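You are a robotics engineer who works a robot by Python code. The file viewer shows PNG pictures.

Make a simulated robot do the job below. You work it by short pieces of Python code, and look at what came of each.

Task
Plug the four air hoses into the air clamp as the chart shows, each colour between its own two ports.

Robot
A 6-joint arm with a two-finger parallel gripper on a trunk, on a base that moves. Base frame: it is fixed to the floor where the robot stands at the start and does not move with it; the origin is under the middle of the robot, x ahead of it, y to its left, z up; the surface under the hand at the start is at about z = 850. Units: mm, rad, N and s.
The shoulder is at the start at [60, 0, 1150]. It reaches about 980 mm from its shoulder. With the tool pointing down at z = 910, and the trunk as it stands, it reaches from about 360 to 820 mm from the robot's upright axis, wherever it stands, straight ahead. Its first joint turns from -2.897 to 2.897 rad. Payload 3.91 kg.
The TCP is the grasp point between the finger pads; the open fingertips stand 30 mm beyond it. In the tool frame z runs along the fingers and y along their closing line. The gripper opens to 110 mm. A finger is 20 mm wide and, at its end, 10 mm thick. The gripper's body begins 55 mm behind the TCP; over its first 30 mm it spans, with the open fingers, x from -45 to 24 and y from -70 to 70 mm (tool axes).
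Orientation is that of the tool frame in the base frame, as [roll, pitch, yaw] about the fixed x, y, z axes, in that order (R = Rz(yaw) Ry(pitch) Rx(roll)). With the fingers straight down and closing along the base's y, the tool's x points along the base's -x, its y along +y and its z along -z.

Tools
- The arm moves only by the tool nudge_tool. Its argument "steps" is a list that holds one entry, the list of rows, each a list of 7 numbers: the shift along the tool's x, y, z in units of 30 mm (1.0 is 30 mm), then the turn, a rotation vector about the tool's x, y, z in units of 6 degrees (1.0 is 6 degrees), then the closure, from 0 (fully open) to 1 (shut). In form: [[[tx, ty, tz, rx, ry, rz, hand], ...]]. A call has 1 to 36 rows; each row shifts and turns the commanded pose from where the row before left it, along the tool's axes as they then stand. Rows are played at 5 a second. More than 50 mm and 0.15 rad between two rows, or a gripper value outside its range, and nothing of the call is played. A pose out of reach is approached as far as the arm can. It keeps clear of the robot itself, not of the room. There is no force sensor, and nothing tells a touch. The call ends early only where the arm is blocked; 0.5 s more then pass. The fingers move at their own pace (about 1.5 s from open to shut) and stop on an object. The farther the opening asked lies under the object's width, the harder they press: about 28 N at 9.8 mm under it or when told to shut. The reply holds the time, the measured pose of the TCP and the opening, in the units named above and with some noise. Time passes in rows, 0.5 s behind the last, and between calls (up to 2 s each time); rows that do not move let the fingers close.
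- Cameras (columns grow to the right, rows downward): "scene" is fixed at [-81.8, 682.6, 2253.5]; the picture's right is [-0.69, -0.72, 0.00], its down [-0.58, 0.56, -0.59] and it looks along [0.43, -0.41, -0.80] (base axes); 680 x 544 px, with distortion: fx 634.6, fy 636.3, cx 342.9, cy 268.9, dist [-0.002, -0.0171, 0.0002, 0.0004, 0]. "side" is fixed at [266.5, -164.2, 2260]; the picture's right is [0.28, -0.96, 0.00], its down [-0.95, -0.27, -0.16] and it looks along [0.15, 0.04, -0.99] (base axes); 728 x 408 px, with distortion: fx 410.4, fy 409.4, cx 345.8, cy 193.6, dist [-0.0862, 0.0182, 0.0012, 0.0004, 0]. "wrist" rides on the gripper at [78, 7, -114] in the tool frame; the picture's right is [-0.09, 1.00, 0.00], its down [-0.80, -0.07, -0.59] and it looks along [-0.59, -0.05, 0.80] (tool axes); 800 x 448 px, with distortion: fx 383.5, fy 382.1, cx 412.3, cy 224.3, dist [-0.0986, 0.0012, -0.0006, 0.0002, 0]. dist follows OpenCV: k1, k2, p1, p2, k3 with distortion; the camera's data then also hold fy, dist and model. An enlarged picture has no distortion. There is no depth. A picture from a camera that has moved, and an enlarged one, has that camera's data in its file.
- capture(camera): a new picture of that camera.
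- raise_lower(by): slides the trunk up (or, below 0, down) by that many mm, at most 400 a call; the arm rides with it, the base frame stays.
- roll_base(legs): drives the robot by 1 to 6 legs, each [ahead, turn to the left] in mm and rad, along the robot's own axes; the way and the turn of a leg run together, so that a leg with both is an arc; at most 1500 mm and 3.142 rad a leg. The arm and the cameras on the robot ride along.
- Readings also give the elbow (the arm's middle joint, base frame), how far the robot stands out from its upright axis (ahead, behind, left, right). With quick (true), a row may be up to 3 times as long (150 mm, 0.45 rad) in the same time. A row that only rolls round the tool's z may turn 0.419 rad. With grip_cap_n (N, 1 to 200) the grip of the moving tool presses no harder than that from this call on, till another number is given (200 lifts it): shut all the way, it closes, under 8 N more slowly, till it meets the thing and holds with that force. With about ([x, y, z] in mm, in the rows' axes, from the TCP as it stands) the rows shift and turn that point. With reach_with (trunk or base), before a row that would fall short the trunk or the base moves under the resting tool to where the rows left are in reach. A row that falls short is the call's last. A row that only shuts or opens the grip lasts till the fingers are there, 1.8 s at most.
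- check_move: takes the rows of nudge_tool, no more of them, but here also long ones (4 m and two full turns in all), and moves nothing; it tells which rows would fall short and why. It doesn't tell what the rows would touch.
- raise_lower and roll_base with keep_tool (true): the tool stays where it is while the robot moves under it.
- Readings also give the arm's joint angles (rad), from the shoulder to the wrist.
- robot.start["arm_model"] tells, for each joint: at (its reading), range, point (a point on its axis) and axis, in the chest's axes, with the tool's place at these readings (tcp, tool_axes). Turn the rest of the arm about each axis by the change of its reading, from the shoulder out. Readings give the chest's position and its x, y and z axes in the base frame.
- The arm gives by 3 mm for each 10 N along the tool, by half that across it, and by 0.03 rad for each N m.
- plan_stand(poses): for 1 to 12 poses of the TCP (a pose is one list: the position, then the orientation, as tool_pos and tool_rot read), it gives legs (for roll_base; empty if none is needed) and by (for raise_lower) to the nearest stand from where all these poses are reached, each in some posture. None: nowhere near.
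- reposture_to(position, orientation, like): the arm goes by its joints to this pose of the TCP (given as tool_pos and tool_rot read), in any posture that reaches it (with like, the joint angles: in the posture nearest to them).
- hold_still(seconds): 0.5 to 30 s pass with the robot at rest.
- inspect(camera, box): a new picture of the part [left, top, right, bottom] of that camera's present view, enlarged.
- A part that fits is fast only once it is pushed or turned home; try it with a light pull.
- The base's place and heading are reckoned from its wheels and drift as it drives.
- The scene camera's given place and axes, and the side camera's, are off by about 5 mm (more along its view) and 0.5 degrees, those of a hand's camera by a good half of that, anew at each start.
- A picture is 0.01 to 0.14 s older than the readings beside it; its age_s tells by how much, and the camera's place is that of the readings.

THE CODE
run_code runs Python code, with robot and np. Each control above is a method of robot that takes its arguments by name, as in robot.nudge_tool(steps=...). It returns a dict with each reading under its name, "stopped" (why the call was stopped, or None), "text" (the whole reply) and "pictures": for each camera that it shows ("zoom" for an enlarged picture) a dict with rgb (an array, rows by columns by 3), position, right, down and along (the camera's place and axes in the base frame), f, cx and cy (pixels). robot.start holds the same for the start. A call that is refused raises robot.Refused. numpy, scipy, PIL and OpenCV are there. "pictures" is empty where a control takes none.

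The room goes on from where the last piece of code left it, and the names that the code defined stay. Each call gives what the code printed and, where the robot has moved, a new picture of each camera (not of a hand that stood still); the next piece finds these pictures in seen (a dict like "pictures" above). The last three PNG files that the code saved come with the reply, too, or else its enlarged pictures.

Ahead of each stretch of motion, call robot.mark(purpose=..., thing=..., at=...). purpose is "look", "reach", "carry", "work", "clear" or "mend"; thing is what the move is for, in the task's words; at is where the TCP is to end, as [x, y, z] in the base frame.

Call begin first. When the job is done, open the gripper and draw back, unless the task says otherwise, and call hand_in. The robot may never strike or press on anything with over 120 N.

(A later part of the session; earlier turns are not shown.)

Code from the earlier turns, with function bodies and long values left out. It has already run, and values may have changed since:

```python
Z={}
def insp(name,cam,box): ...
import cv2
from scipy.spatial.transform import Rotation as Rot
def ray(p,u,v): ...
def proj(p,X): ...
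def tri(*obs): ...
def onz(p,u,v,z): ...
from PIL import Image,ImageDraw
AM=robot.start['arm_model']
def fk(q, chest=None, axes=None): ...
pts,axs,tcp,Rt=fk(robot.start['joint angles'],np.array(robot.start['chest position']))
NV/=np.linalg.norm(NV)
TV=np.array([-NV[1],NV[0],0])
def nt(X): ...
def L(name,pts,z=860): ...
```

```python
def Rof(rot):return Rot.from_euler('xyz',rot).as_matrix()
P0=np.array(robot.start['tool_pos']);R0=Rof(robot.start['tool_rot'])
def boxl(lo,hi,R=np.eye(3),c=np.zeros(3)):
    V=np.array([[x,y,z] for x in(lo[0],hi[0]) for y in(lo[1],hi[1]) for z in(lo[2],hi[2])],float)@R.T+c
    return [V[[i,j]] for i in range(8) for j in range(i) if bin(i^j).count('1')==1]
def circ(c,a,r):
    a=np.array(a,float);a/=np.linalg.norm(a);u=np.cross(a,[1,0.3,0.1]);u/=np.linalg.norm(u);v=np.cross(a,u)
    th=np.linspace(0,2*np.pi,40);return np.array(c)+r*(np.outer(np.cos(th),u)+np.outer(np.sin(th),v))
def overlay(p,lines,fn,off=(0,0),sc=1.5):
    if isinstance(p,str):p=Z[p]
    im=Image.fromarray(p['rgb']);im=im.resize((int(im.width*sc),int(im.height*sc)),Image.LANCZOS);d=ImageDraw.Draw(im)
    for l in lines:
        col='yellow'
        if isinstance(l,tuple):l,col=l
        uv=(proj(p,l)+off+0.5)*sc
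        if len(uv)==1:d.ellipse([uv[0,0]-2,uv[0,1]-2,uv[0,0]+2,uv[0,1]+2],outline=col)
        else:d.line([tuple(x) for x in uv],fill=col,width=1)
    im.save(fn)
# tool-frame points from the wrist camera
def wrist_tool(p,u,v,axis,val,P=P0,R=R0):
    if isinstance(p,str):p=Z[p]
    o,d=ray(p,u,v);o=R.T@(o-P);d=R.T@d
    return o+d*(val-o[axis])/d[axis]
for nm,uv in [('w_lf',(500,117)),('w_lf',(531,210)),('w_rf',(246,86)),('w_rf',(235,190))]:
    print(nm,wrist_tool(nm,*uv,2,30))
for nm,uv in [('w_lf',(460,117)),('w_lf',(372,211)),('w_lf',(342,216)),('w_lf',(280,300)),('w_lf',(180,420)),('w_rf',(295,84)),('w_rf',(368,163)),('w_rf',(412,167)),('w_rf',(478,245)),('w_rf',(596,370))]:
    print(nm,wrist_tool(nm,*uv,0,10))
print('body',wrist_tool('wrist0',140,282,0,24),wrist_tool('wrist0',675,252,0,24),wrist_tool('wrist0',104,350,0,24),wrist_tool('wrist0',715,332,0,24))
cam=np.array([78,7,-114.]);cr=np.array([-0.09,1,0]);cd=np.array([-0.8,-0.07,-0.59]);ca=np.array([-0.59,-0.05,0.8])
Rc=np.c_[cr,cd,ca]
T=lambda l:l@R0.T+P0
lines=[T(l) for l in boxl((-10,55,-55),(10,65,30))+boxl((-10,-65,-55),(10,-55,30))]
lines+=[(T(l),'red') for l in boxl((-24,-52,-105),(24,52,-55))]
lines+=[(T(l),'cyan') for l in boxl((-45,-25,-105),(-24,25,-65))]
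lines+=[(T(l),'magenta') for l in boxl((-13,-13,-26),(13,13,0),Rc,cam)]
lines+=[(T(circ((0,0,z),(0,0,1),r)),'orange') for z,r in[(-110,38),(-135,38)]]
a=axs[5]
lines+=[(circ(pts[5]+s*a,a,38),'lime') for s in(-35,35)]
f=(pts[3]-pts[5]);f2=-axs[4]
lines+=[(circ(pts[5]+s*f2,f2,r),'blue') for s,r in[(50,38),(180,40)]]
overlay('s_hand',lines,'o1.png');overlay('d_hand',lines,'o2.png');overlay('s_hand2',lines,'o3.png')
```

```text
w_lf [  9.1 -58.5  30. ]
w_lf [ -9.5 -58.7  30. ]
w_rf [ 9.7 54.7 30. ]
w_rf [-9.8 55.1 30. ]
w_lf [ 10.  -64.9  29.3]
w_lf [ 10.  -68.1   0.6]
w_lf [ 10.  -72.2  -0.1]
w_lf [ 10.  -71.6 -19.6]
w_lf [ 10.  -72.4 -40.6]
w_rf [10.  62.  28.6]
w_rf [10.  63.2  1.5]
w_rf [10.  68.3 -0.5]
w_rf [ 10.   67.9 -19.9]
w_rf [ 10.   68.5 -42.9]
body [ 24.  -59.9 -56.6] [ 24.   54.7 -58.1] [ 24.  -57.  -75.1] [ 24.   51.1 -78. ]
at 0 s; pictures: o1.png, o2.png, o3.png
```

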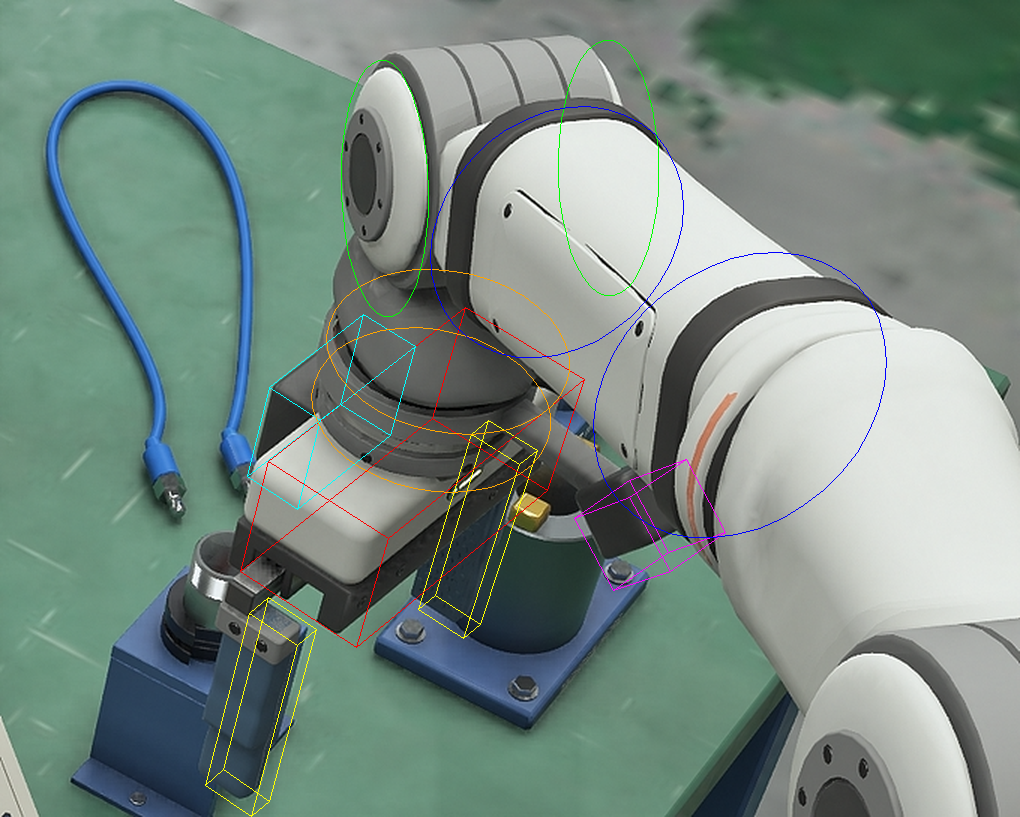

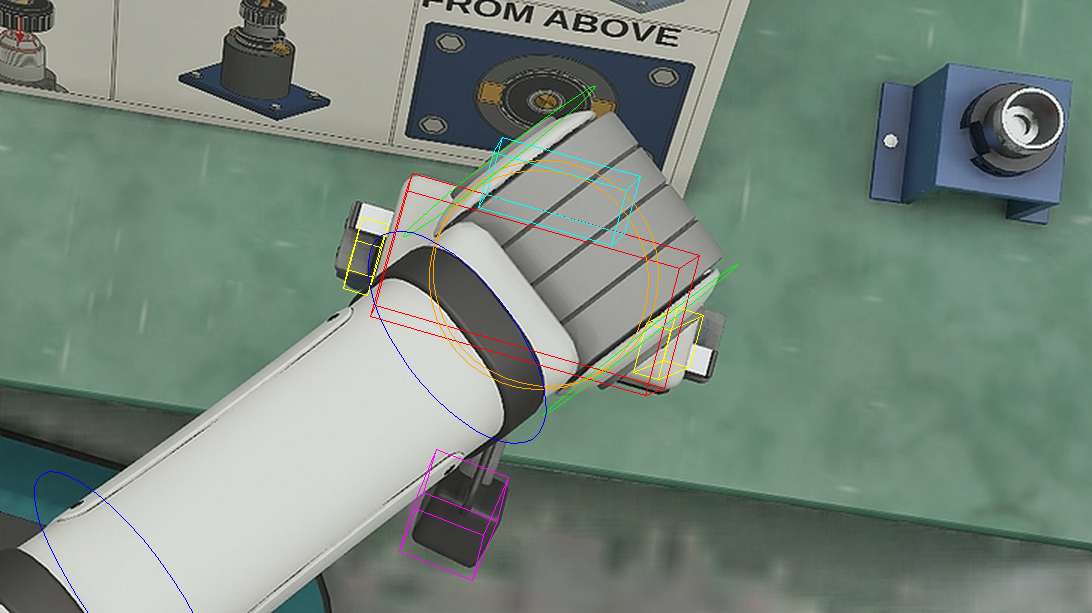

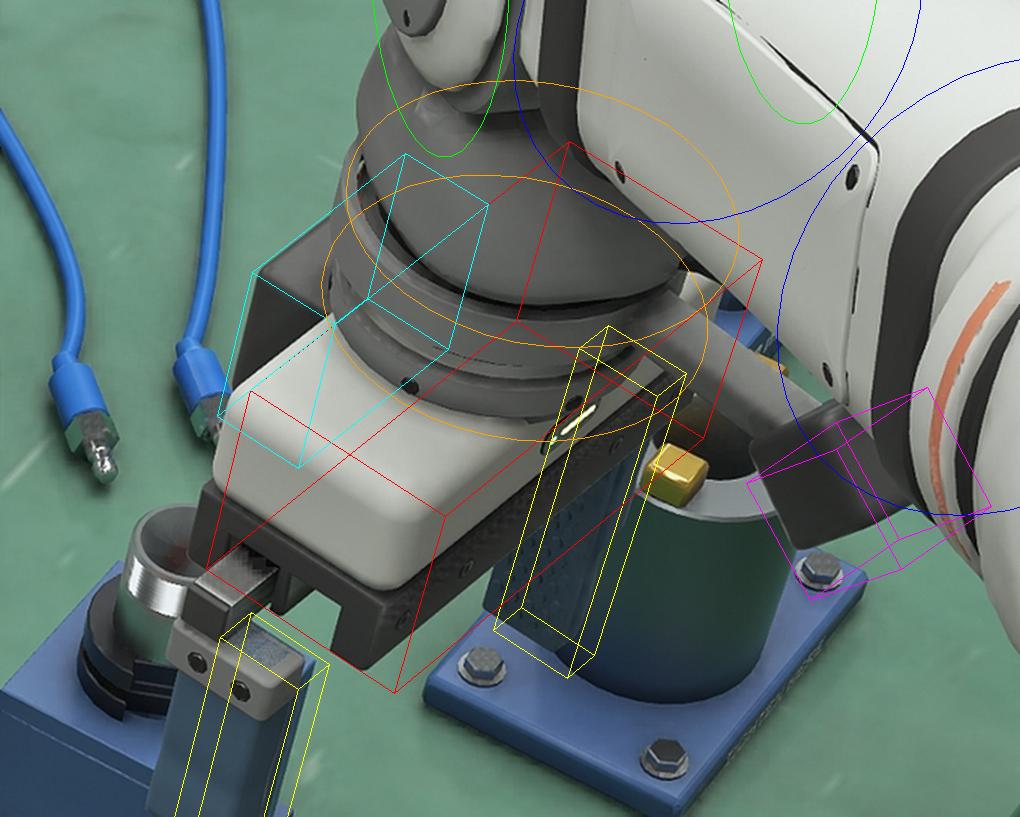

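```python
from scipy.optimize import least_squares
F=np.c_[NV,TV,[0,0,1]]   # rail->base
def W(n,t,z):return F@np.array([n,t,z],float)
def toolR(psi=0,th=0,ph=0):
    # psi: heading of plug tip in rail frame; th: top leans toward tip; ph: top leans to plug's left
    Rb=np.array([[-1,0,0],[0,1,0],[0,0,-1.]])
    return F@Rot.from_euler('z',psi,degrees=True).as_matrix()@Rot.from_euler('x',-ph,degrees=True).as_matrix()@Rot.from_euler('y',th,degrees=True).as_matrix()@Rb
def gridbox(lo,hi,s=8):
    g=[np.linspace(a,b,max(2,int((b-a)/s)+1)) for a,b in zip(lo,hi)]
    G=np.stack(np.meshgrid(*g,indexing='ij'),-1).reshape(-1,3)
    m=np.zeros(len(G),bool)
    for k in range(3):m|=(G[:,k]==lo[k])|(G[:,k]==hi[k])
    return G[m]
def cylp(c,a,r,s0,s1,s=8):
    a=np.array(a,float)/np.linalg.norm(a)
    return np.vstack([circ(np.array(c)+a*k,a,r)[::2] for k in np.linspace(s0,s1,max(2,int(abs(s1-s0)/s)+1))])
def handpts(w):
    h=w/2
    fing=np.vstack([gridbox((-10,h,0),(10,h+10,30),5),gridbox((-10,-h-10,0),(10,-h,30),5),gridbox((-10,h,-55),(10,h+14,0),5),gridbox((-10,-h-14,-55),(10,-h,0),5)])
    return dict(finger=fing,**HP)
HP=dict(body=np.vstack([gridbox((-24,-56,-106),(24,56,-55)),gridbox((-45,-26,-110),(-24,26,-62))]),
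        cam=np.vstack([gridbox((-13,-13,-25),(13,13,1),6)@Rc.T+cam,gridbox((35,-3,-140),(80,14,-122))]),
        flange=cylp((0,0,0),(0,0,-1),37,106,175))
def obox(lo,hi):
    lo=np.array(lo,float);hi=np.array(hi,float);return((lo+hi)/2,(hi-lo)/2,np.eye(3))
def slab(a,b,t0,t1,th0,th1):
    a=np.array([a[0],0,a[1]],float);b=np.array([b[0],0,b[1]],float);u=b-a;l=np.linalg.norm(u);u/=l
    v=np.array([0,1.,0]);w=np.cross(v,u) # toward +n
    c=(a+b)/2+v*(t0+t1)/2+w*(th0+th1)/2
    return(c,np.array([l/2,(t1-t0)/2,(th1-th0)/2]),np.c_[u,v,w])
ENV=dict(sign=slab((438,855),(589,1120),-388,36,0,4),strut=slab((618,858),(547,1040),-310,-45,-15,0),
 chart=obox((762,-203,983),(768,235,1233)),valve=obox((669,-112,855),(716,76,921)),btn1=obox((686,17,921),(701,33,952)),btn2=obox((686,-29,921),(701,-13,952)),
 reg=obox((669,153,855),(722,256,928)),gauge=obox((683,183,928),(708,226,971)),noz=obox((669,337,855),(712,377,930)),spout=obox((681,322,930),(701,366,1008)),
 cyl=obox((669,-316,855),(722,-162,930)),rail=obox((655,-370,850),(768,400,864)),table=obox((286,-1030,800),(860,425,853)),holder=obox((450,-570,853),(520,-490,985)))
def sdist(P,b):
    c,h,R=b;q=np.abs((P-c)@R)-h
    return np.linalg.norm(np.maximum(q,0),axis=1)+np.minimum(q.max(1),0)
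lo_=np.array([r[0] for r in AM['range']]);hi_=np.array([r[1] for r in AM['range']]);ix=[0,1,3,4,5,6]
def ik(P,R,chest,axes=None,q0=None):
    A=np.eye(3) if axes is None else np.array(axes).T
    if q0 is None:
        d=A.T@(P-chest)-[60,0,0];az=np.arctan2(d[1],d[0]);xx=A.T@(-R[:,0]);rho=(np.arctan2(xx[1],xx[0])-az+np.pi)%(2*np.pi)-np.pi
        q0=np.array([-az,0.8,0,1.3,0,1.1,-rho])
    def f(x):
        q=np.zeros(7);q[ix]=x;_,_,t,Rr=fk(q,chest,axes)
        return np.r_[t-P,200*Rot.from_matrix(Rr@R.T).as_rotvec()]
    s=least_squares(f,np.array(q0)[ix],method='lm');q=np.zeros(7);q[ix]=s.x
    ok=np.linalg.norm(s.fun)<0.5 and np.all(q[ix]>=lo_[ix]) and np.all(q[ix]<=hi_[ix])
    return q,ok
def clear(P,R,chest,w=14,axes=None,q0=None,skip=(),env=None):
    env=env or ENV
    q,ok=ik(P,R,chest,axes,q0)
    pts,axs,_,_=fk(q,chest,axes)
    parts={k:v@R.T+P for k,v in handpts(w).items()}
    parts['wrist']=cylp(pts[5],axs[5],36,-37,37)
    parts['fore']=np.vstack([cylp(pts[5],-axs[4],38,30,200),cylp(pts[5],-axs[4],48,200,330)])
    res=[]
    for k,v in parts.items():
        v=v@F
        for e,b in env.items():
            if (k,e) in skip:continue
            res.append((round(float(sdist(v,b).min()),1),k,e))
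    res.sort()
    return res,q,ok
PORT=dict(IN=357,p1=228,p2=183,P=47.5,A=2.5,B=-42,SHUT=-183,OPEN=-294.5)
CH0=np.array([0.6,0.6,1148.4])
def evalport(pn,th,ph,chest,back=20):
    out=[]
    R=toolR(0,th,ph)
    for n in (669-back,669-back-20):
        P=W(n,PORT[pn],894)-R[:,2]*26
        res,q,ok=clear(P,R,chest,w=20,skip=[('finger',e) for e in('valve','cyl','reg','noz','rail','table')])
        out+=res
        if not ok:out.append((-99,'ik',''))
    out.sort();return out[:3]
for pn in ['SHUT','B','A','OPEN']:
  for ch in [CH0+[0,0,33],CH0+W(70,0,33)]:
    best=[]
    for th in range(-10,31,5):
        for ph in range(-45,46,15):
            o=evalport(pn,th,ph,ch);best.append((o[0][0],th,ph,o))
    best.sort(reverse=True);print(pn,ch)
    for b in best[:4]+[b for b in best if b[2]==0][:1]:print('   ',b[1:])
```

```text
SHUT [   0.6    0.6 1181.4]
    (20, -15, [(7.0, 'wrist', 'chart'), (11.3, 'finger', 'strut'), (15.1, 'body', 'cyl')])
    (15, 30, [(6.9, 'wrist', 'chart'), (7.4, 'body', 'valve'), (7.4, 'body', 'valve')])
    (15, 15, [(5.6, 'cam', 'sign'), (11.0, 'finger', 'strut'), (14.9, 'wrist', 'chart')])
    (15, -15, [(5.5, 'cam', 'sign'), (11.0, 'finger', 'strut'), (18.1, 'wrist', 'chart')])
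    (15, 0, [(3.1, 'cam', 'sign'), (10.3, 'wrist', 'chart'), (12.9, 'finger', 'strut')])
SHUT [  69.9   10.3 1181.4]
    (20, -15, [(9.1, 'wrist', 'chart'), (11.3, 'finger', 'strut'), (15.1, 'body', 'cyl')])
    (15, 15, [(5.6, 'cam', 'sign'), (11.0, 'finger', 'strut'), (12.9, 'wrist', 'chart')])
    (15, -15, [(5.5, 'cam', 'sign'), (11.0, 'finger', 'strut'), (19.1, 'body', 'cyl')])
    (15, 30, [(4.6, 'wrist', 'chart'), (7.4, 'body', 'valve'), (7.4, 'body', 'valve')])
    (15, 0, [(3.1, 'cam', 'sign'), (10.1, 'wrist', 'chart'), (12.9, 'finger', 'strut')])
B [   0.6    0.6 1181.4]
    (15, -15, [(5.5, 'cam', 'sign'), (7.8, 'wrist', 'chart'), (11.0, 'finger', 'strut')])
    (15, -30, [(3.7, 'wrist', 'chart'), (9.3, 'finger', 'strut'), (11.4, 'cam', 'sign')])
    (15, 0, [(3.1, 'cam', 'sign'), (10.7, 'finger', 'btn2'), (12.9, 'finger', 'strut')])
    (-10, 45, [(2.4, 'cam', 'sign'), (8.4, 'body', 'btn1'), (10.4, 'body', 'valve')])
    (15, 0, [(3.1, 'cam', 'sign'), (10.7, 'finger', 'btn2'), (12.9, 'finger', 'strut')])
B [  69.9   10.3 1181.4]
    (15, -15, [(5.5, 'cam', 'sign'), (6.4, 'wrist', 'chart'), (11.0, 'finger', 'strut')])
    (15, 0, [(3.1, 'cam', 'sign'), (10.7, 'finger', 'btn2'), (12.9, 'finger', 'strut')])
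    (15, -30, [(2.5, 'wrist', 'chart'), (9.3, 'finger', 'strut'), (11.4, 'cam', 'sign')])
    (-10, 45, [(2.4, 'cam', 'sign'), (8.4, 'body', 'btn1'), (10.4, 'body', 'valve')])
    (15, 0, [(3.1, 'cam', 'sign'), (10.7, 'finger', 'btn2'), (12.9, 'finger', 'strut')])
A [   0.6    0.6 1181.4]
    (-5, 30, [(23.0, 'body', 'valve'), (23.7, 'cam', 'sign'), (26.2, 'body', 'btn1')])
    (0, 30, [(20.4, 'body', 'btn1'), (21.0, 'body', 'valve'), (25.6, 'body', 'btn1')])
    (-10, 30, [(19.1, 'cam', 'sign'), (23.0, 'cam', 'sign'), (26.1, 'body', 'valve')])
    (-10, 45, [(16.6, 'body', 'valve'), (26.8, 'body', 'valve'), (29.6, 'finger', 'btn2')])
    (15, 0, [(3.1, 'cam', 'sign'), (10.7, 'finger', 'btn1'), (10.7, 'finger', 'btn2')])
A [  69.9   10.3 1181.4]
    (-5, 30, [(23.0, 'body', 'valve'), (23.7, 'cam', 'sign'), (26.2, 'body', 'btn1')])
    (0, 30, [(20.4, 'body', 'btn1'), (21.0, 'body', 'valve'), (25.6, 'body', 'btn1')])
    (-10, 30, [(19.1, 'cam', 'sign'), (23.0, 'cam', 'sign'), (26.1, 'body', 'valve')])
    (-10, 45, [(16.6, 'body', 'valve'), (26.8, 'body', 'valve'), (29.6, 'finger', 'btn2')])
    (15, 0, [(3.1, 'cam', 'sign'), (10.7, 'finger', 'btn1'), (10.7, 'finger', 'btn2')])
OPEN [   0.6    0.6 1181.4]
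    (25, 0, [(13.5, 'finger', 'strut'), (24.2, 'fore', 'sign'), (24.7, 'body', 'cyl')])
    (20, 0, [(13.2, 'finger', 'strut'), (14.2, 'cam', 'sign'), (27.7, 'fore', 'sign')])
    (20, -15, [(11.8, 'finger', 'strut'), (12.3, 'fore', 'sign'), (13.9, 'fore', 'sign')])
    (30, 0, [(6.1, 'fore', 'sign'), (14.0, 'finger', 'strut'), (17.7, 'body', 'cyl')])
    (25, 0, [(13.5, 'finger', 'strut'), (24.2, 'fore', 'sign'), (24.7, 'body', 'cyl')])
OPEN [  69.9   10.3 1181.4]
    (30, 0, [(14.0, 'finger', 'strut'), (17.7, 'body', 'cyl'), (20.3, 'body', 'cyl')])
    (25, 0, [(13.5, 'finger', 'strut'), (24.7, 'body', 'cyl'), (25.2, 'body', 'cyl')])
    (20, 0, [(13.2, 'finger', 'strut'), (14.2, 'cam', 'sign'), (31.3, 'body', 'cyl')])
    (30, -15, [(12.5, 'finger', 'strut'), (13.7, 'body', 'cyl'), (16.9, 'body', 'cyl')])
    (30, 0, [(14.0, 'finger', 'strut'), (17.7, 'body', 'cyl'), (20.3, 'body', 'cyl')])
at 0 s; pictures: none, as the robot has not moved
```

```python
import time
from scipy.interpolate import PchipInterpolator,CubicSpline
class St:pass
S=St();S.P=P0.copy();S.R=R0.copy();S.w=110.;S.last=robot.start;S.log=[]
def pose_of(r):return np.array(r['tool_pos'],float),Rof(r['tool_rot'])
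GZ=26.
def gpose(n,t,z,psi=0,th=0,ph=0,gz=GZ):
    R=toolR(psi,th,ph);return W(n,t,z)-R[:,2]*gz,R
def angles(R):
    M=F.T@R@np.array([[-1,0,0],[0,1,0],[0,0,-1.]]).T
    a=Rot.from_matrix(M).as_euler('ZXY',degrees=True);return a[0],a[2],-a[1]
def gstate(P=None,R=None,gz=GZ):
    if P is None:P,R=S.P,S.R
    return np.r_[(P+R[:,2]*gz)@F,angles(R)]
def plan(wps,v=40,wr=0.12,vend=None,vstart=None,acc=14,smooth=True):
    # wps: list of (n,t,z,psi,th,ph,w); starts from commanded pose
    X=np.array([np.r_[gstate(),S.w]]+[list(w) for w in wps],float)
    while X[0,3]-X[1,3]>180:X[0,3]-=360
    while X[0,3]-X[1,3]<-180:X[0,3]+=360
    d=np.maximum(np.linalg.norm(np.diff(X[:,:3],axis=0),axis=1),np.linalg.norm(np.diff(X[:,3:6],axis=0),axis=1)*np.pi/180*v/wr)+1e-3
    s=np.r_[0,np.cumsum(d)]
    f=PchipInterpolator(s,X) if smooth else (lambda u:np.array([np.interp(u,s,X[:,k]) for k in range(7)]).T)
    u=np.linspace(0,s[-1],600);Y=f(u);ps=[gpose(*y[:6]) for y in Y]
    Pp=np.array([p for p,_ in ps]);Rr=Rot.from_matrix([r for _,r in ps])
    ds=np.maximum(np.linalg.norm(np.diff(Pp,axis=0),axis=1),(Rr[:-1].inv()*Rr[1:]).magnitude()*v/wr)+1e-9
    c=np.r_[0,np.cumsum(ds)];cm=(c[1:]+c[:-1])/2
    v0=vstart or min(v,6);v1=vend or min(v,3)
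    vel=np.minimum(v,np.minimum(np.sqrt(v0**2+2*acc*cm),np.sqrt(v1**2+2*acc*0.6*(c[-1]-cm))))
    tt=np.r_[0,np.cumsum(ds/vel)];N=max(1,int(np.ceil(tt[-1])))
    Y=f(np.interp(np.linspace(0,tt[-1],N+1)[1:],tt,u))
    return [(*gpose(*y[:6]),y[6]) for y in Y]
def rows_of(path):
    P,R=S.P,S.R;rows=[]
    for p,r,w in path:
        rows.append([*(R.T@(p-P)/30),*(Rot.from_matrix(R.T@r).as_rotvec(degrees=True)/6),float(np.clip(1-w/110,0,1))]);P,R=p,r
    return [[float(x) for x in r] for r in rows]
def chest():return np.array(S.last['chest position']),S.last['chest axes']
def check(path,skip=(),env=None,verbose=True):
    ch,ax=chest();q=np.array(S.last['joint angles']);worst={};qs=[]
    for i,(p,r,w) in enumerate(path):
        res,q,ok=clear(p,r,ch,max(w,14),ax,q,skip,env);qs.append(q)
        if not ok:print('IK fail',i,q)
        for d,k,e in res[:6]:
            if d<worst.get((k,e),(1e9,))[0]:worst[(k,e)]=(d,i)
    o=sorted([(v,k) for k,v in worst.items()])[:7]
    if verbose:print(len(path),'rows',o,'q end',np.round(qs[-1],2).tolist())
    return o
def go(path,tag=None,**kw):
    for i in range(0,len(path),36):
        seg=path[i:i+36]
        r=robot.nudge_tool(steps=[rows_of(seg)],**kw);S.last=r
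        S.P,S.R,S.w=seg[-1]
        if r['stopped']:print('STOPPED',r['text']);break
    P,R=pose_of(r);S.log.append((S.P,S.R,r))
    print('t',r['time_s'],'cmd',gstate(),'meas',gstate(P,R),'w',r['width'],'chest',r['chest position'])
    if tag:
        for k,p in r['pictures'].items():
            Z[tag+'_'+k]=p;p['P']=P;p['R']=R
    return r
path=plan([(440,60,1200,20,-4,0,80),(490,170,1110,36,-8,0,50)],v=45)
check(path);print(robot.check_move(steps=[rows_of(path)])['text'])
```

```text
15 rows [((112.7, 11), ('finger', 'sign')), ((131.6, 14), ('body', 'sign')), ((178.2, 14), ('flange', 'sign')), ((183.9, 10), ('finger', 'strut')), ((215.8, 14), ('body', 'strut')), ((216.2, 14), ('finger', 'gauge')), ((220.7, 13), ('cam', 'sign'))] q end [-0.51, 0.2, 0.0, 2.02, 0.05, 0.78, -0.29]
every row is in reach
at 0 s; pictures: scene, wrist, side
```

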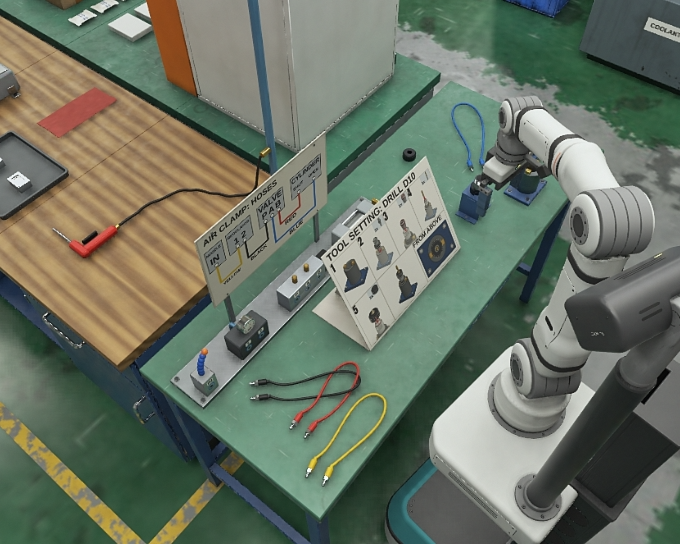

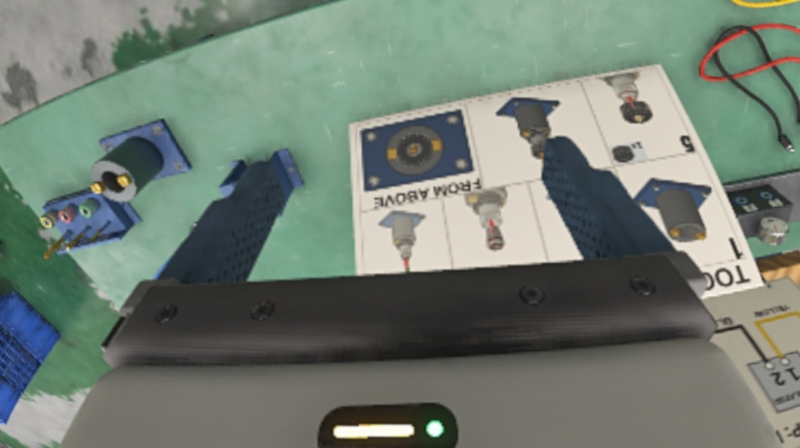

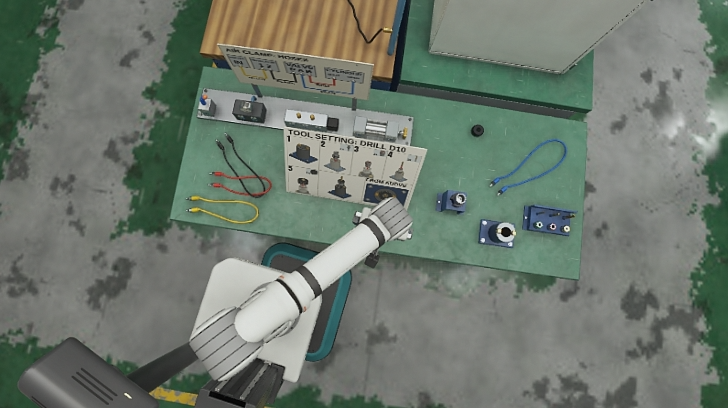

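```python
def winsp(name,box):
    p=insp(name,'wrist',box);p['P'],p['R']=pose_of(S.last);return p
for k in ['w_lf','w_rf','wrist0']:Z[k]['P'],Z[k]['R']=P0,R0
winsp('w0a',[560,30,800,165]);winsp('w0b',[660,150,800,310]);winsp('w0c',[340,90,520,210])
print(robot.hold_still.__doc__ if hasattr(robot.hold_still,'__doc__') else '')
r=robot.inspect(camera='wrist',box=[340,90,520,210]);print(r.keys(),r['text'])
```

```text
None
dict_keys(['stopped', 'text', '3.64 times; it has an f, cx and cy of its own', 'pictures']) 3.64 times; it has an f, cx and cy of its own
at 0 s; pictures: 026_zoom.png, 027_zoom.png, 028_zoom.png
```

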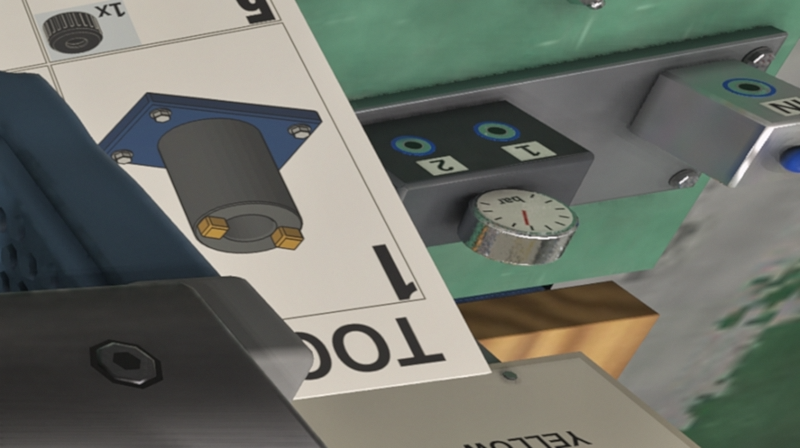

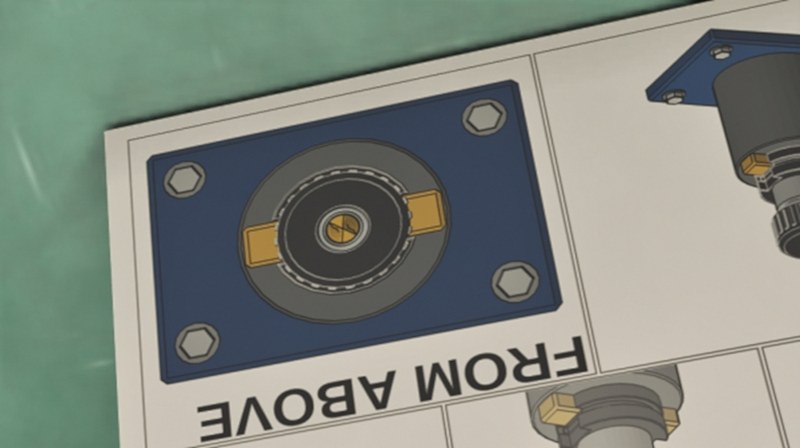

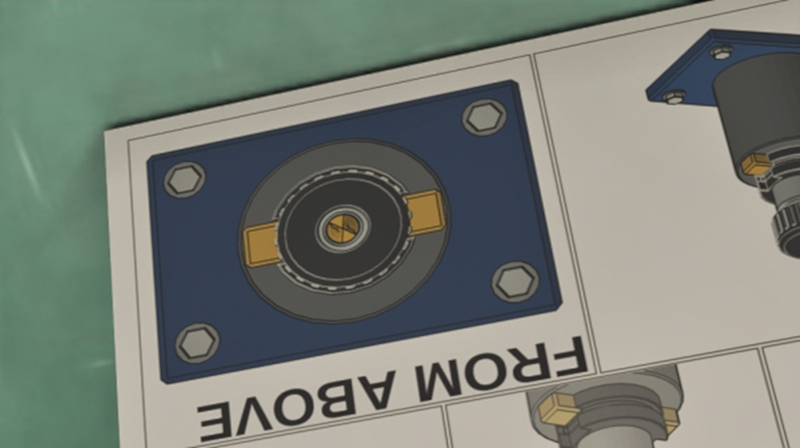

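```python
robot.mark(purpose="reach",thing="black hose, first plug",at=gpose(594,265,860,46,-10)[0].round().tolist())
path=plan([(440,60,1190,18,-5,0,80),(500,170,1070,34,-10,0,55)],v=45,vend=10)
check(path)
r=go(path,'a1');print(r['text'])
```

```text
15 rows [((98.1, 11), ('finger', 'sign')), ((109.4, 14), ('body', 'sign')), ((149.0, 14), ('flange', 'sign')), ((168.3, 11), ('finger', 'strut')), ((185.3, 14), ('finger', 'gauge')), ((187.3, 14), ('body', 'strut')), ((208.2, 12), ('cam', 'sign'))] q end [-0.5, 0.26, 0.0, 2.07, 0.07, 0.64, -0.28]
t 3.9 cmd [ 500.  170. 1070.   34.  -10.   -0.] meas [ 501.2  167.6 1068.8   33.9   -9.9   -0.1] w 55.1 chest [0.8, 0.7, 1148.4]
time_s: 3.9
tool_pos: [469.7, 232.6, 1094.4]
tool_rot: [3.14, 0.173, -2.41]
width: 55.1
joint angles: [-0.499, 0.271, 0.0, 2.065, 0.072, 0.637, -0.288]
elbow: [184.9, 72.3, 1526.2]
joints allow a turn about the tool's z of: [3.316, -2.618]
trunk travel left (down, up): [-575.0, 35.0]
robot x, y, heading: [1.2, -1.6, -0.005]
stands out: [518.0, 260.0, 284.0, 263.0]
chest position: [0.8, 0.7, 1148.4]
chest axes: [[1.0, 0.0, -0.0002], [0.0, 1.0, -0.0001], [0.0002, 0.0001, 1.0]]
at 4 s; pictures: scene, wrist, side
```

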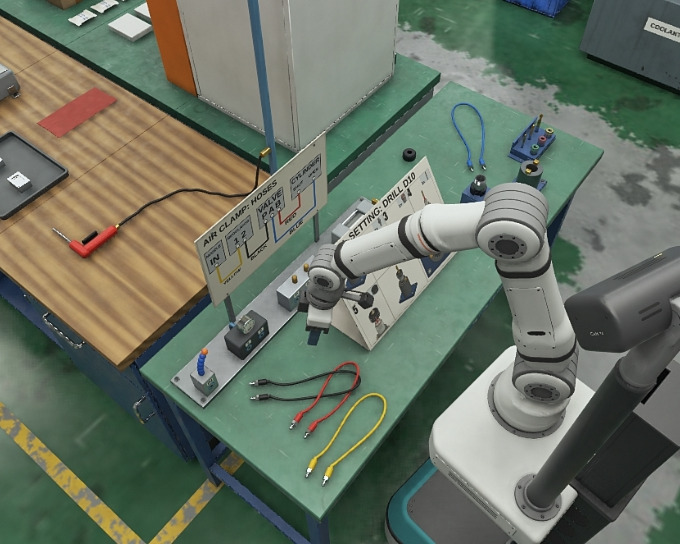

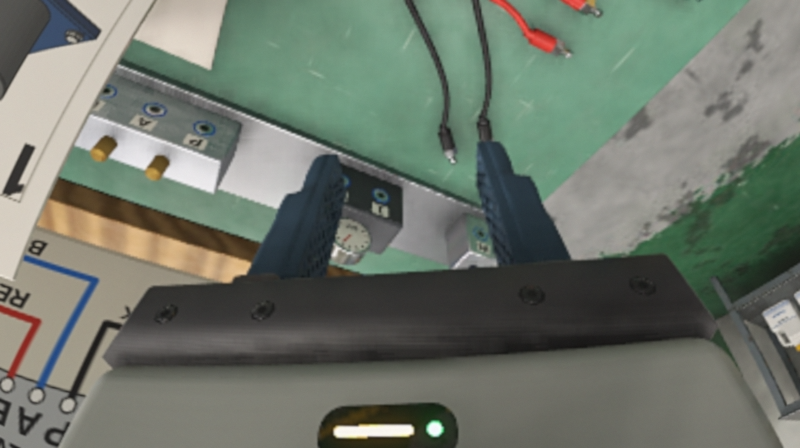

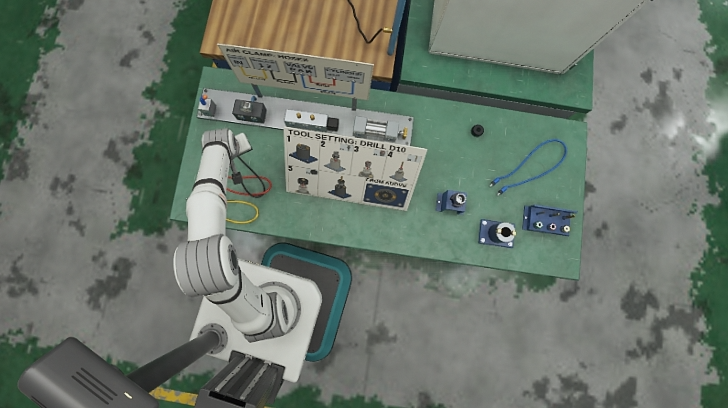

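```python
for i in range(5):
    r=robot.capture(camera='wrist');p=r['pictures']['wrist'];print(np.array2string(np.r_[p['position'],p['along']*1000,p['right']*1000],precision=2),p['age_s'],list(r.keys())[:6])
winsp('w1a',[60,30,270,200]);winsp('w1b',[320,100,520,260]);winsp('w1c',[0,180,200,420])
for k in['w1a','w1b','w1c']:print(Z[k]['position'])
```

```text
[ 394.5  174.5 1192.4  571.7  445.3 -689.1 -601.3  798.8   17.4] 0.039 ['stopped', 'text', 'taken', 'pictures']
[ 394.5  174.5 1192.4  571.7  445.3 -689.1 -601.3  798.8   17.4] 0.039 ['stopped', 'text', 'taken', 'pictures']
[ 394.5  174.5 1192.4  571.7  445.3 -689.1 -601.3  798.8   17.4] 0.039 ['stopped', 'text', 'taken', 'pictures']
[ 394.5  174.5 1192.4  571.7  445.3 -689.1 -601.3  798.8   17.4] 0.039 ['stopped', 'text', 'taken', 'pictures']
[ 394.5  174.5 1192.4  571.7  445.3 -689.1 -601.3  798.8   17.4] 0.039 ['stopped', 'text', 'taken', 'pictures']
[ 394.5  174.5 1192.4]
[ 394.5  174.5 1192.4]
[ 394.5  174.5 1192.4]
at 4 s; pictures: 036_zoom.png, 037_zoom.png, 038_zoom.png
```

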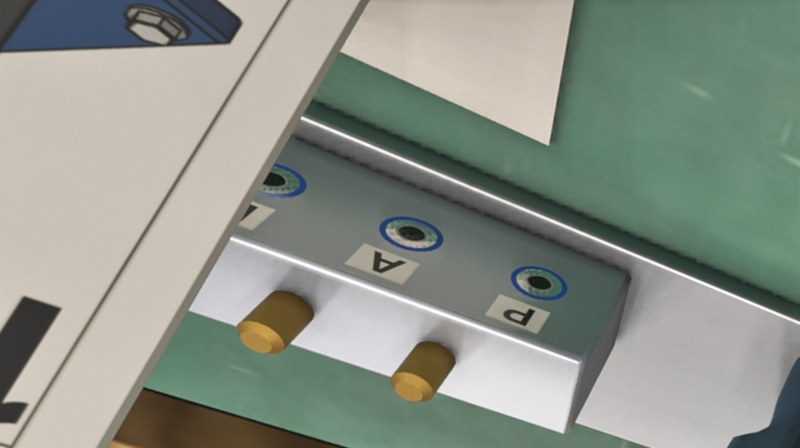

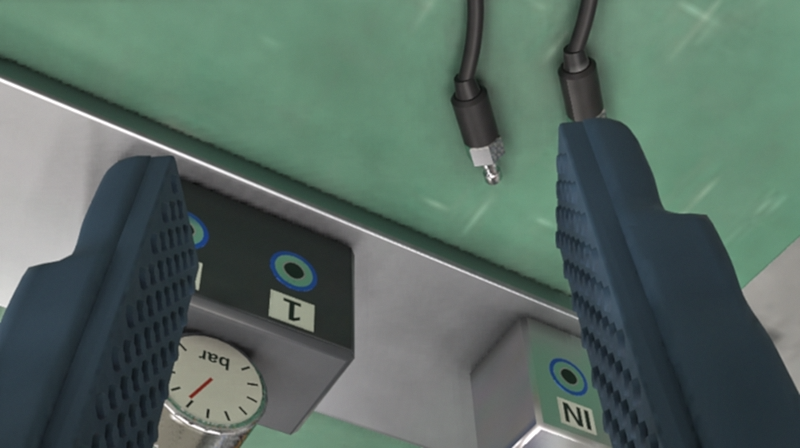

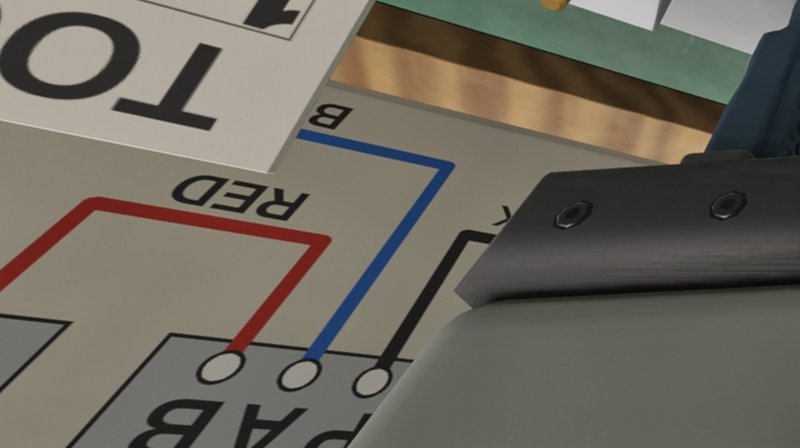

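```python
for k in ['wrist0','w1a']:
    p=Z[k];print(np.array2string(np.r_[p['R'].T@(p['position']-p['P']),1000*p['R'].T@p['along'],1000*p['R'].T@p['right']],precision=2))
def ringc(p,u,v,rad=40,show=False):
    if isinstance(p,str):p=Z[p]
    im=p['rgb'].astype(float);u0,v0=max(0,int(u-rad)),max(0,int(v-rad));c=im[v0:int(v+rad),u0:int(u+rad)]
    b=c[...,2]-0.5*(c[...,0]+c[...,1]);th=0.5*(np.percentile(b,99)+np.median(b));m=(b>th)
    n,lab,st,cen=cv2.connectedComponentsWithStats(m.astype(np.uint8))
    keep=[i for i in range(1,n) if st[i,4]>0.15*st[1:,4].max()]
    ys,xs=np.nonzero(np.isin(lab,keep));hull=cv2.convexHull(np.c_[xs,ys].astype(np.float32))[:,0]
    e=cv2.fitEllipse(np.c_[xs,ys].astype(np.float32))
    e2=cv2.fitEllipse(hull)
    return (e[0][0]+e2[0][0])/2+u0,(e[0][1]+e2[0][1])/2+v0,e2[1]
OBS={}
def ob(n,*o):OBS.setdefault(n,[]).extend(o)
def obr(n,*o):
    for k,u,v,rad in o:
        a=ringc(k,u,v,rad);print(n,k,np.round(a[:2],1),np.round(a[2],1));ob(n,(k,a[0],a[1]))
obr('IN',('s_left',255,412,22),('d_left',120,201,22),('w0b',749,87,32),('w1b',568,376,23))
obr('p1',('s_left',427,238,22),('d_left',333,233,22),('w0b',497,130,30),('w1b',293,271,30))
obr('p2',('s_left',484,181,22),('d_left',407,243,22),('w0b',413,145,30))
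obr('P',('s_strut',90,229,22),('d_right',67,160,20),('w1a',538,283,35))
obr('A',('s_strut',148,171,22),('d_right',134,170,20),('w1a',411,233,38))
obr('B',('s_strut',204,113,22),('d_right',200,180,20))
obr('SHUT',('d_right',408,210,20));obr('OPEN',('d_right',573,234,20))
p=insp('s_chart','scene',[235,170,335,255]);p=insp('d_sign','side',[345,135,445,215]);p=insp('s_signR','scene',[395,145,475,285])
```

```text
[  76.79    6.05 -113.9  -591.62  -52.67  804.43  -89.39  995.96   -0.59]
[  76.49    7.18 -112.84 -593.48  -51.85  803.17  -87.92  996.1    -0.71]
IN s_left [254.8 411.9] [16.9 39.9]
IN d_left [119.5 201. ] [ 9.9 36. ]
IN w0b [749.   87.3] [17.8 54.3]
IN w1b [568.1 376.7] [26.1 46.6]
p1 s_left [427.1 237.8] [16.1 37.6]
p1 d_left [333.7 232.1] [10.3 34.9]
p1 w0b [496.4 130.9] [19.2 47.2]
p1 w1b [293.1 270.8] [33.1 52.4]
p2 s_left [483.6 180.6] [15.5 37.3]
p2 d_left [408.1 243. ] [10.3 35.5]
p2 w0b [412.9 145.4] [19.4 45.4]
P s_strut [ 89.2 228.6] [16.7 40.1]
P d_right [ 67.3 159.8] [ 9.6 31. ]
P w1a [538.6 282.8] [31.9 58.2]
A s_strut [147.5 169.7] [16.5 39.4]
A d_right [134.  169.4] [ 9.7 30.7]
A w1a [410.7 233.7] [32.9 64.7]
B s_strut [204.2 112.7] [15.7 38.7]
B d_right [200.1 179.4] [ 9.9 30.5]
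SHUT d_right [408.1 209.5] [ 8.7 30.8]
OPEN d_right [571.4 233.5] [ 9.  30.8]
at 4 s; pictures: 039_zoom.png, 040_zoom.png, 041_zoom.png
```

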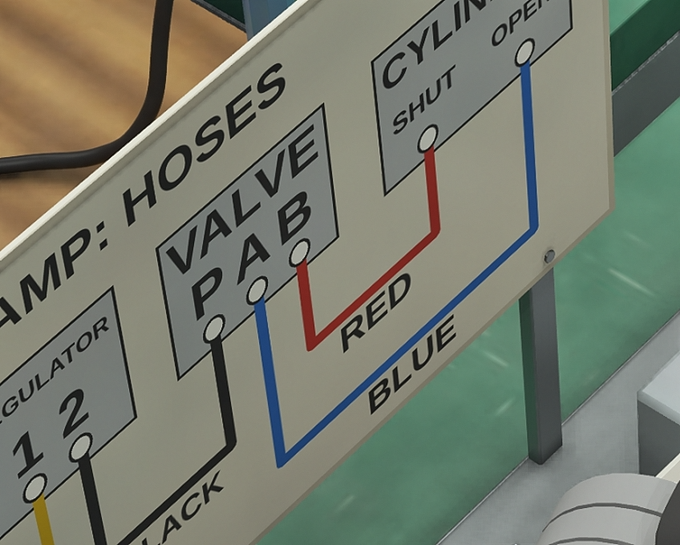

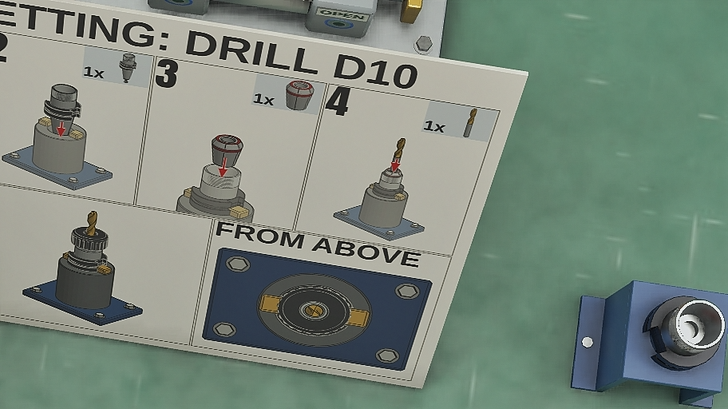

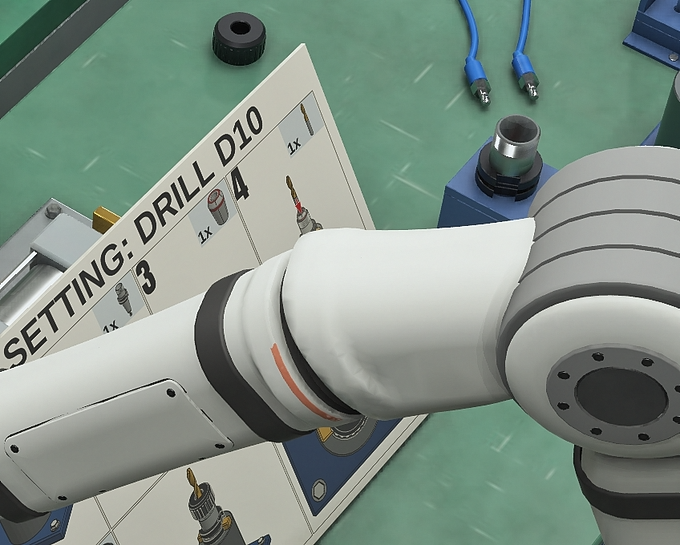

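```python
Z['d_chart']=None
p=insp('d_chart','side',[255,45,380,115])
ob('sTL',('w0b',491,374),('w1c',269,172),('d_right',20,169.5),('s_strut',213,13))
ob('sTR',('d_sign',528,75),('s_signR',305,45))
ob('sBR',('d_sign',422,388),('w0c',104,131),('s_sign',528,270))
ob('fa_c',('d_sign',313,310),('w0c',342,229),('s_sign',468,271))
ob('fa_b1',('d_sign',387,356),('w0c',184,179),('s_sign',506,261))
ob('fa_b2',('d_sign',224,329),('w0c',483,117),('s_sign',451,324),('s_signR',319,490))
ob('fa_b3',('d_sign',407,291),('w0c',197,342),('s_sign',487,212))
ob('fa_b4',('d_sign',238,265),('w0c',514,281),('s_sign',429,275))
ob('screw',('d_sign',587,342),('w_lf',545,139),('s_blue',234,497))
ob('basec',('s_strut',167,290),('w1a',550,144))
ob('btn1',('s_strut',76,111),('w1a',412,389),('d_right',97,102))
ob('btn2',('s_strut',137,52),('w1a',260,339),('d_right',168,113))
ob('bolt1',('s_left',97,379),('d_left',113,65),('w0b',683,180))
ob('bolt2',('s_left',217,476),('d_left',83,204),('w0b',759,57))
ob('bolt3',('s_signR',53,208),('d_right',675,127))
ob('cP',('s_chart',214,329),('w1c',373,382))
ob('cA',('s_chart',258,291),('w1c',299,375))
ob('cB',('s_chart',299,253),('w1c',221,368))
ob('nut',('s_signR',239,27),('d_blue',123,73))
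def camkind(k):
    p=Z[k];c=p['position']
    if abs(c[2]-2253.5)<1:return 0
    if abs(c[2]-2260)<1:return 1
    return 2
CAL=np.zeros((3,6))
def corr(p,kind,cal=None):
    c=(CAL if cal is None else cal)[kind];Rm=np.c_[p['right'],p['down'],p['along']]
    U,_,Vt=np.linalg.svd(Rm);Rm=U@Vt
    q=dict(p);q['position']=p['position']+Rm@c[:3];Rn=Rm@Rot.from_rotvec(c[3:]/1000).as_matrix()
    q['right'],q['down'],q['along']=Rn.T;return q
def C(k):return corr(Z[k],camkind(k))
def ba(verbose=True):
    global CAL,LM
    names=[n for n in OBS if len(OBS[n])>1];X0=np.array([tri(*[(C(k),u,v) for k,u,v in OBS[n]])[0] for n in names])
    keys=sorted({k for n in names for k,_,_ in OBS[n]});kind={k:camkind(k) for k in keys}
    def f(x,det=False):
        cal=x[:18].reshape(3,6);X=x[18:].reshape(-1,3);cs={k:corr(Z[k],kind[k],cal) for k in keys};res=[];lab=[]
        for n,Xi in zip(names,X):
            for k,u,v in OBS[n]:
                sg=(0.6 if n in PORT else 1.3)*(1 if kind[k]<2 else 2)
                res.append((proj(cs[k],Xi)[0]-(u,v))/sg);lab.append((n,k,sg))
        if det:return res,lab
        pri=(cal/np.array([[5,5,8,8.7,8.7,8.7]]*2+[[3,3,4,5,5,5]])).ravel()
        pz=[X[names.index(n),2] for n in PORT if n in names]
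        ex=list((np.array(pz)-np.mean(pz))/0.3)
        for a,b in [('sTL','sTR'),('bolt1','bolt3'),('bolt1','bolt2'),('fa_b1','fa_b2')]:ex.append((X[names.index(a),2]-X[names.index(b),2])/0.7)
        return np.r_[np.ravel(res),pri,ex,extra(cal)]
    s=least_squares(f,np.r_[CAL.ravel(),X0.ravel()],loss='soft_l1',f_scale=2)
    CAL=s.x[:18].reshape(3,6);LM=dict(zip(names,s.x[18:].reshape(-1,3)))
    cov=np.linalg.inv(s.jac.T@s.jac);sd=np.sqrt(np.diag(cov))
    print(CAL,'\n',sd[:18].reshape(3,6),'cost',s.cost)
    if verbose:
        for i,n in enumerate(names):print(n,nt(LM[n]),sd[18+3*i:21+3*i])
    res,lab=f(s.x,True);print([(l[:2],(r*l[2]).round(1).tolist()) for r,l in zip(res,lab) if np.abs(r).max()>2])
def extra(cal):return []
ba()
```

```text
[[-0.1  0.9 -7.4  0.2  1.   5.6]
 [-4.6 -4.3  3.  -4.3  5.2 -4.3]
 [-0.1  1.   1.4 -2.3 -2.7  2.6]] 
 [[3.6 3.6 4.4 2.2 2.9 2.7]
 [3.5 3.9 3.6 3.  2.4 3.1]
 [2.  2.2 3.2 2.3 2.5 2.4]] cost 12.024645583943236
IN [669.3 356.4 891.8] [3.  3.2 4. ]
p1 [669.  226.  891.8] [3.  2.9 4. ]
p2 [668.8 181.  891.8] [3.  2.9 4. ]
P [668.5  45.6 891.8] [3.  2.7 4. ]
A [668.4   0.3 891.8] [3.  2.7 4. ]
B [668.1 -44.5 891.8] [3.1 2.7 4. ]
sTL [ 590.9   32.1 1115.3] [2.6 2.4 3.5]
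sTR [ 583.8 -389.  1115.2] [3.1 2.9 3.6]
sBR [ 434.2 -388.   849.6] [3.1 2.7 5.4]
fa_c [ 467.4 -303.   907.2] [2.9 2.5 4.9]
fa_b1 [ 447.9 -357.8  881.6] [2.9 2.5 4.4]
fa_b2 [ 449.8 -247.7  881.6] [2.7 2.3 4.4]
fa_b3 [ 482.5 -358.2  941.1] [3.  2.6 4.7]
fa_b4 [ 484.2 -248.4  940. ] [2.9 2.4 4.5]
screw [ 481.2 -494.7  855.7] [3.4 3.1 5.1]
basec [631.9  31.7 852.9] [3.8 3.  5.9]
btn1 [692.2  23.2 946.5] [3.2 2.8 4.1]
btn2 [692.  -23.1 945.9] [3.2 2.8 4.1]
bolt1 [762.8 387.8 864.7] [3.5 3.6 4.2]
bolt2 [672.1 388.2 864.7] [3.1 3.3 4.2]
bolt3 [ 761.5 -358.2  864.8] [3.8 3.3 4.2]
cP [ 759.8   31.4 1120.4] [3.5 3.  3.7]
cA [ 759.2    7.7 1120.6] [3.5 3.  3.7]
cB [ 759.5  -15.7 1120.7] [3.5 3.  3.7]
nut [ 757.9 -602.8  872. ] [4.5 4.1 5.5]
[]
at 4 s; pictures: 042_zoom.png
```

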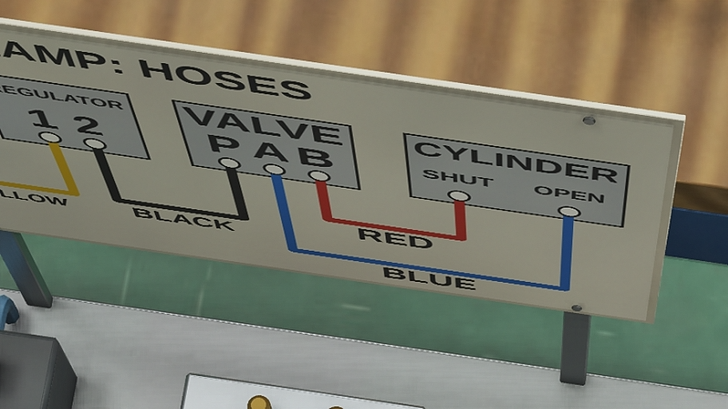

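```python
ob('cP',('d_chart',229,163));ob('cA',('d_chart',274,169));ob('cB',('d_chart',319,176))
ob('cS',('d_chart',460,196),('s_chart',428,138));ob('cO',('d_chart',569,211),('s_chart',525,52))
ob('chBR',('d_chart',654,322),('s_chart',612,209))
def camR(p):
    Rm=np.c_[p['right'],p['down'],p['along']];U,_,Vt=np.linalg.svd(Rm);return U@Vt
MS=[]
def addM(p):MS.append((p['R'].T@(p['position']-p['P']),p['R'].T@camR(p)))
addM(Z['wrist0']);addM(Z['w1a'])
MP=np.array([78,7,-114.]);MR=Rot.from_matrix([m[1] for m in MS]).mean().as_matrix()
def toolfrom(p):
    R=camR(p)@MR.T;return p['position']-R@MP,R
def tray(k,u,v):
    P,R=toolfrom(Z[k]);o,d=ray(C(k),u,v);return R.T@(o-P),R.T@d
def tpt(k,u,v,axis,val):
    o,d=tray(k,u,v);return o+d*(val-o[axis])/d[axis]
for k,u,v in [('w_lf',500,117),('w_lf',531,210),('w_rf',246,86),('w_rf',235,190),('w1b',173,156),('w1b',199,265),('w1b',559,124),('w1b',556,240)]:print(k,tpt(k,u,v,2,30))
ba(False)
for n in ['cS','cO','chBR','cP']:print(n,nt(LM[n]))
def T3(*o):
    X,e=tri(*[(C(k),u,v) for k,u,v in o]);return nt(X),e
print('k1tip',T3(('s_hoses',82,141),('d_hoses',273,34),('w1b',494,182)))
print('k1 sleeve back',T3(('s_hoses',144,131),('d_hoses',297,66),('w1b',469,96)))
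winsp('w1d',[400,100,510,180]);insp('s_k','scene',[240,368,290,408])
```

```text
w_lf [  8.4 -58.1  30. ]
w_lf [-10.2 -58.3  30. ]
w_rf [ 8.7 54.9 30. ]
w_rf [-10.8  55.3  30. ]
w1b [  8.7 -30.3  30. ]
w1b [-10.6 -30.2  30. ]
w1b [ 8.5 27.  30. ]
w1b [-11.2  26.8  30. ]
[[-0.   0.3 -8.5 -0.2  0.7  5.5]
 [-4.7 -3.1  2.9 -3.2  5.3 -4.4]
 [-0.3  1.   1.9 -2.6 -2.3  2.7]] 
 [[3.5 3.5 4.2 2.1 2.9 2.6]
 [3.3 3.5 3.6 2.7 2.1 3.1]
 [1.9 2.2 3.2 2.3 2.5 2.4]] cost 12.794360782888495
[]
cS [ 760.7  -90.5 1119.4]
cO [ 760.2 -148.  1120. ]
chBR [ 762.9 -200.6  982.6]
cP [ 760.7   31.3 1119.8]
k1tip (array([618. , 287.8, 856.1]), array([0.5, 1.5, 1.2]))
k1 sleeve back (array([589.6, 258.1, 857.6]), array([0.3, 0.6, 0.5]))
at 4 s; pictures: 043_zoom.png, 044_zoom.png
```

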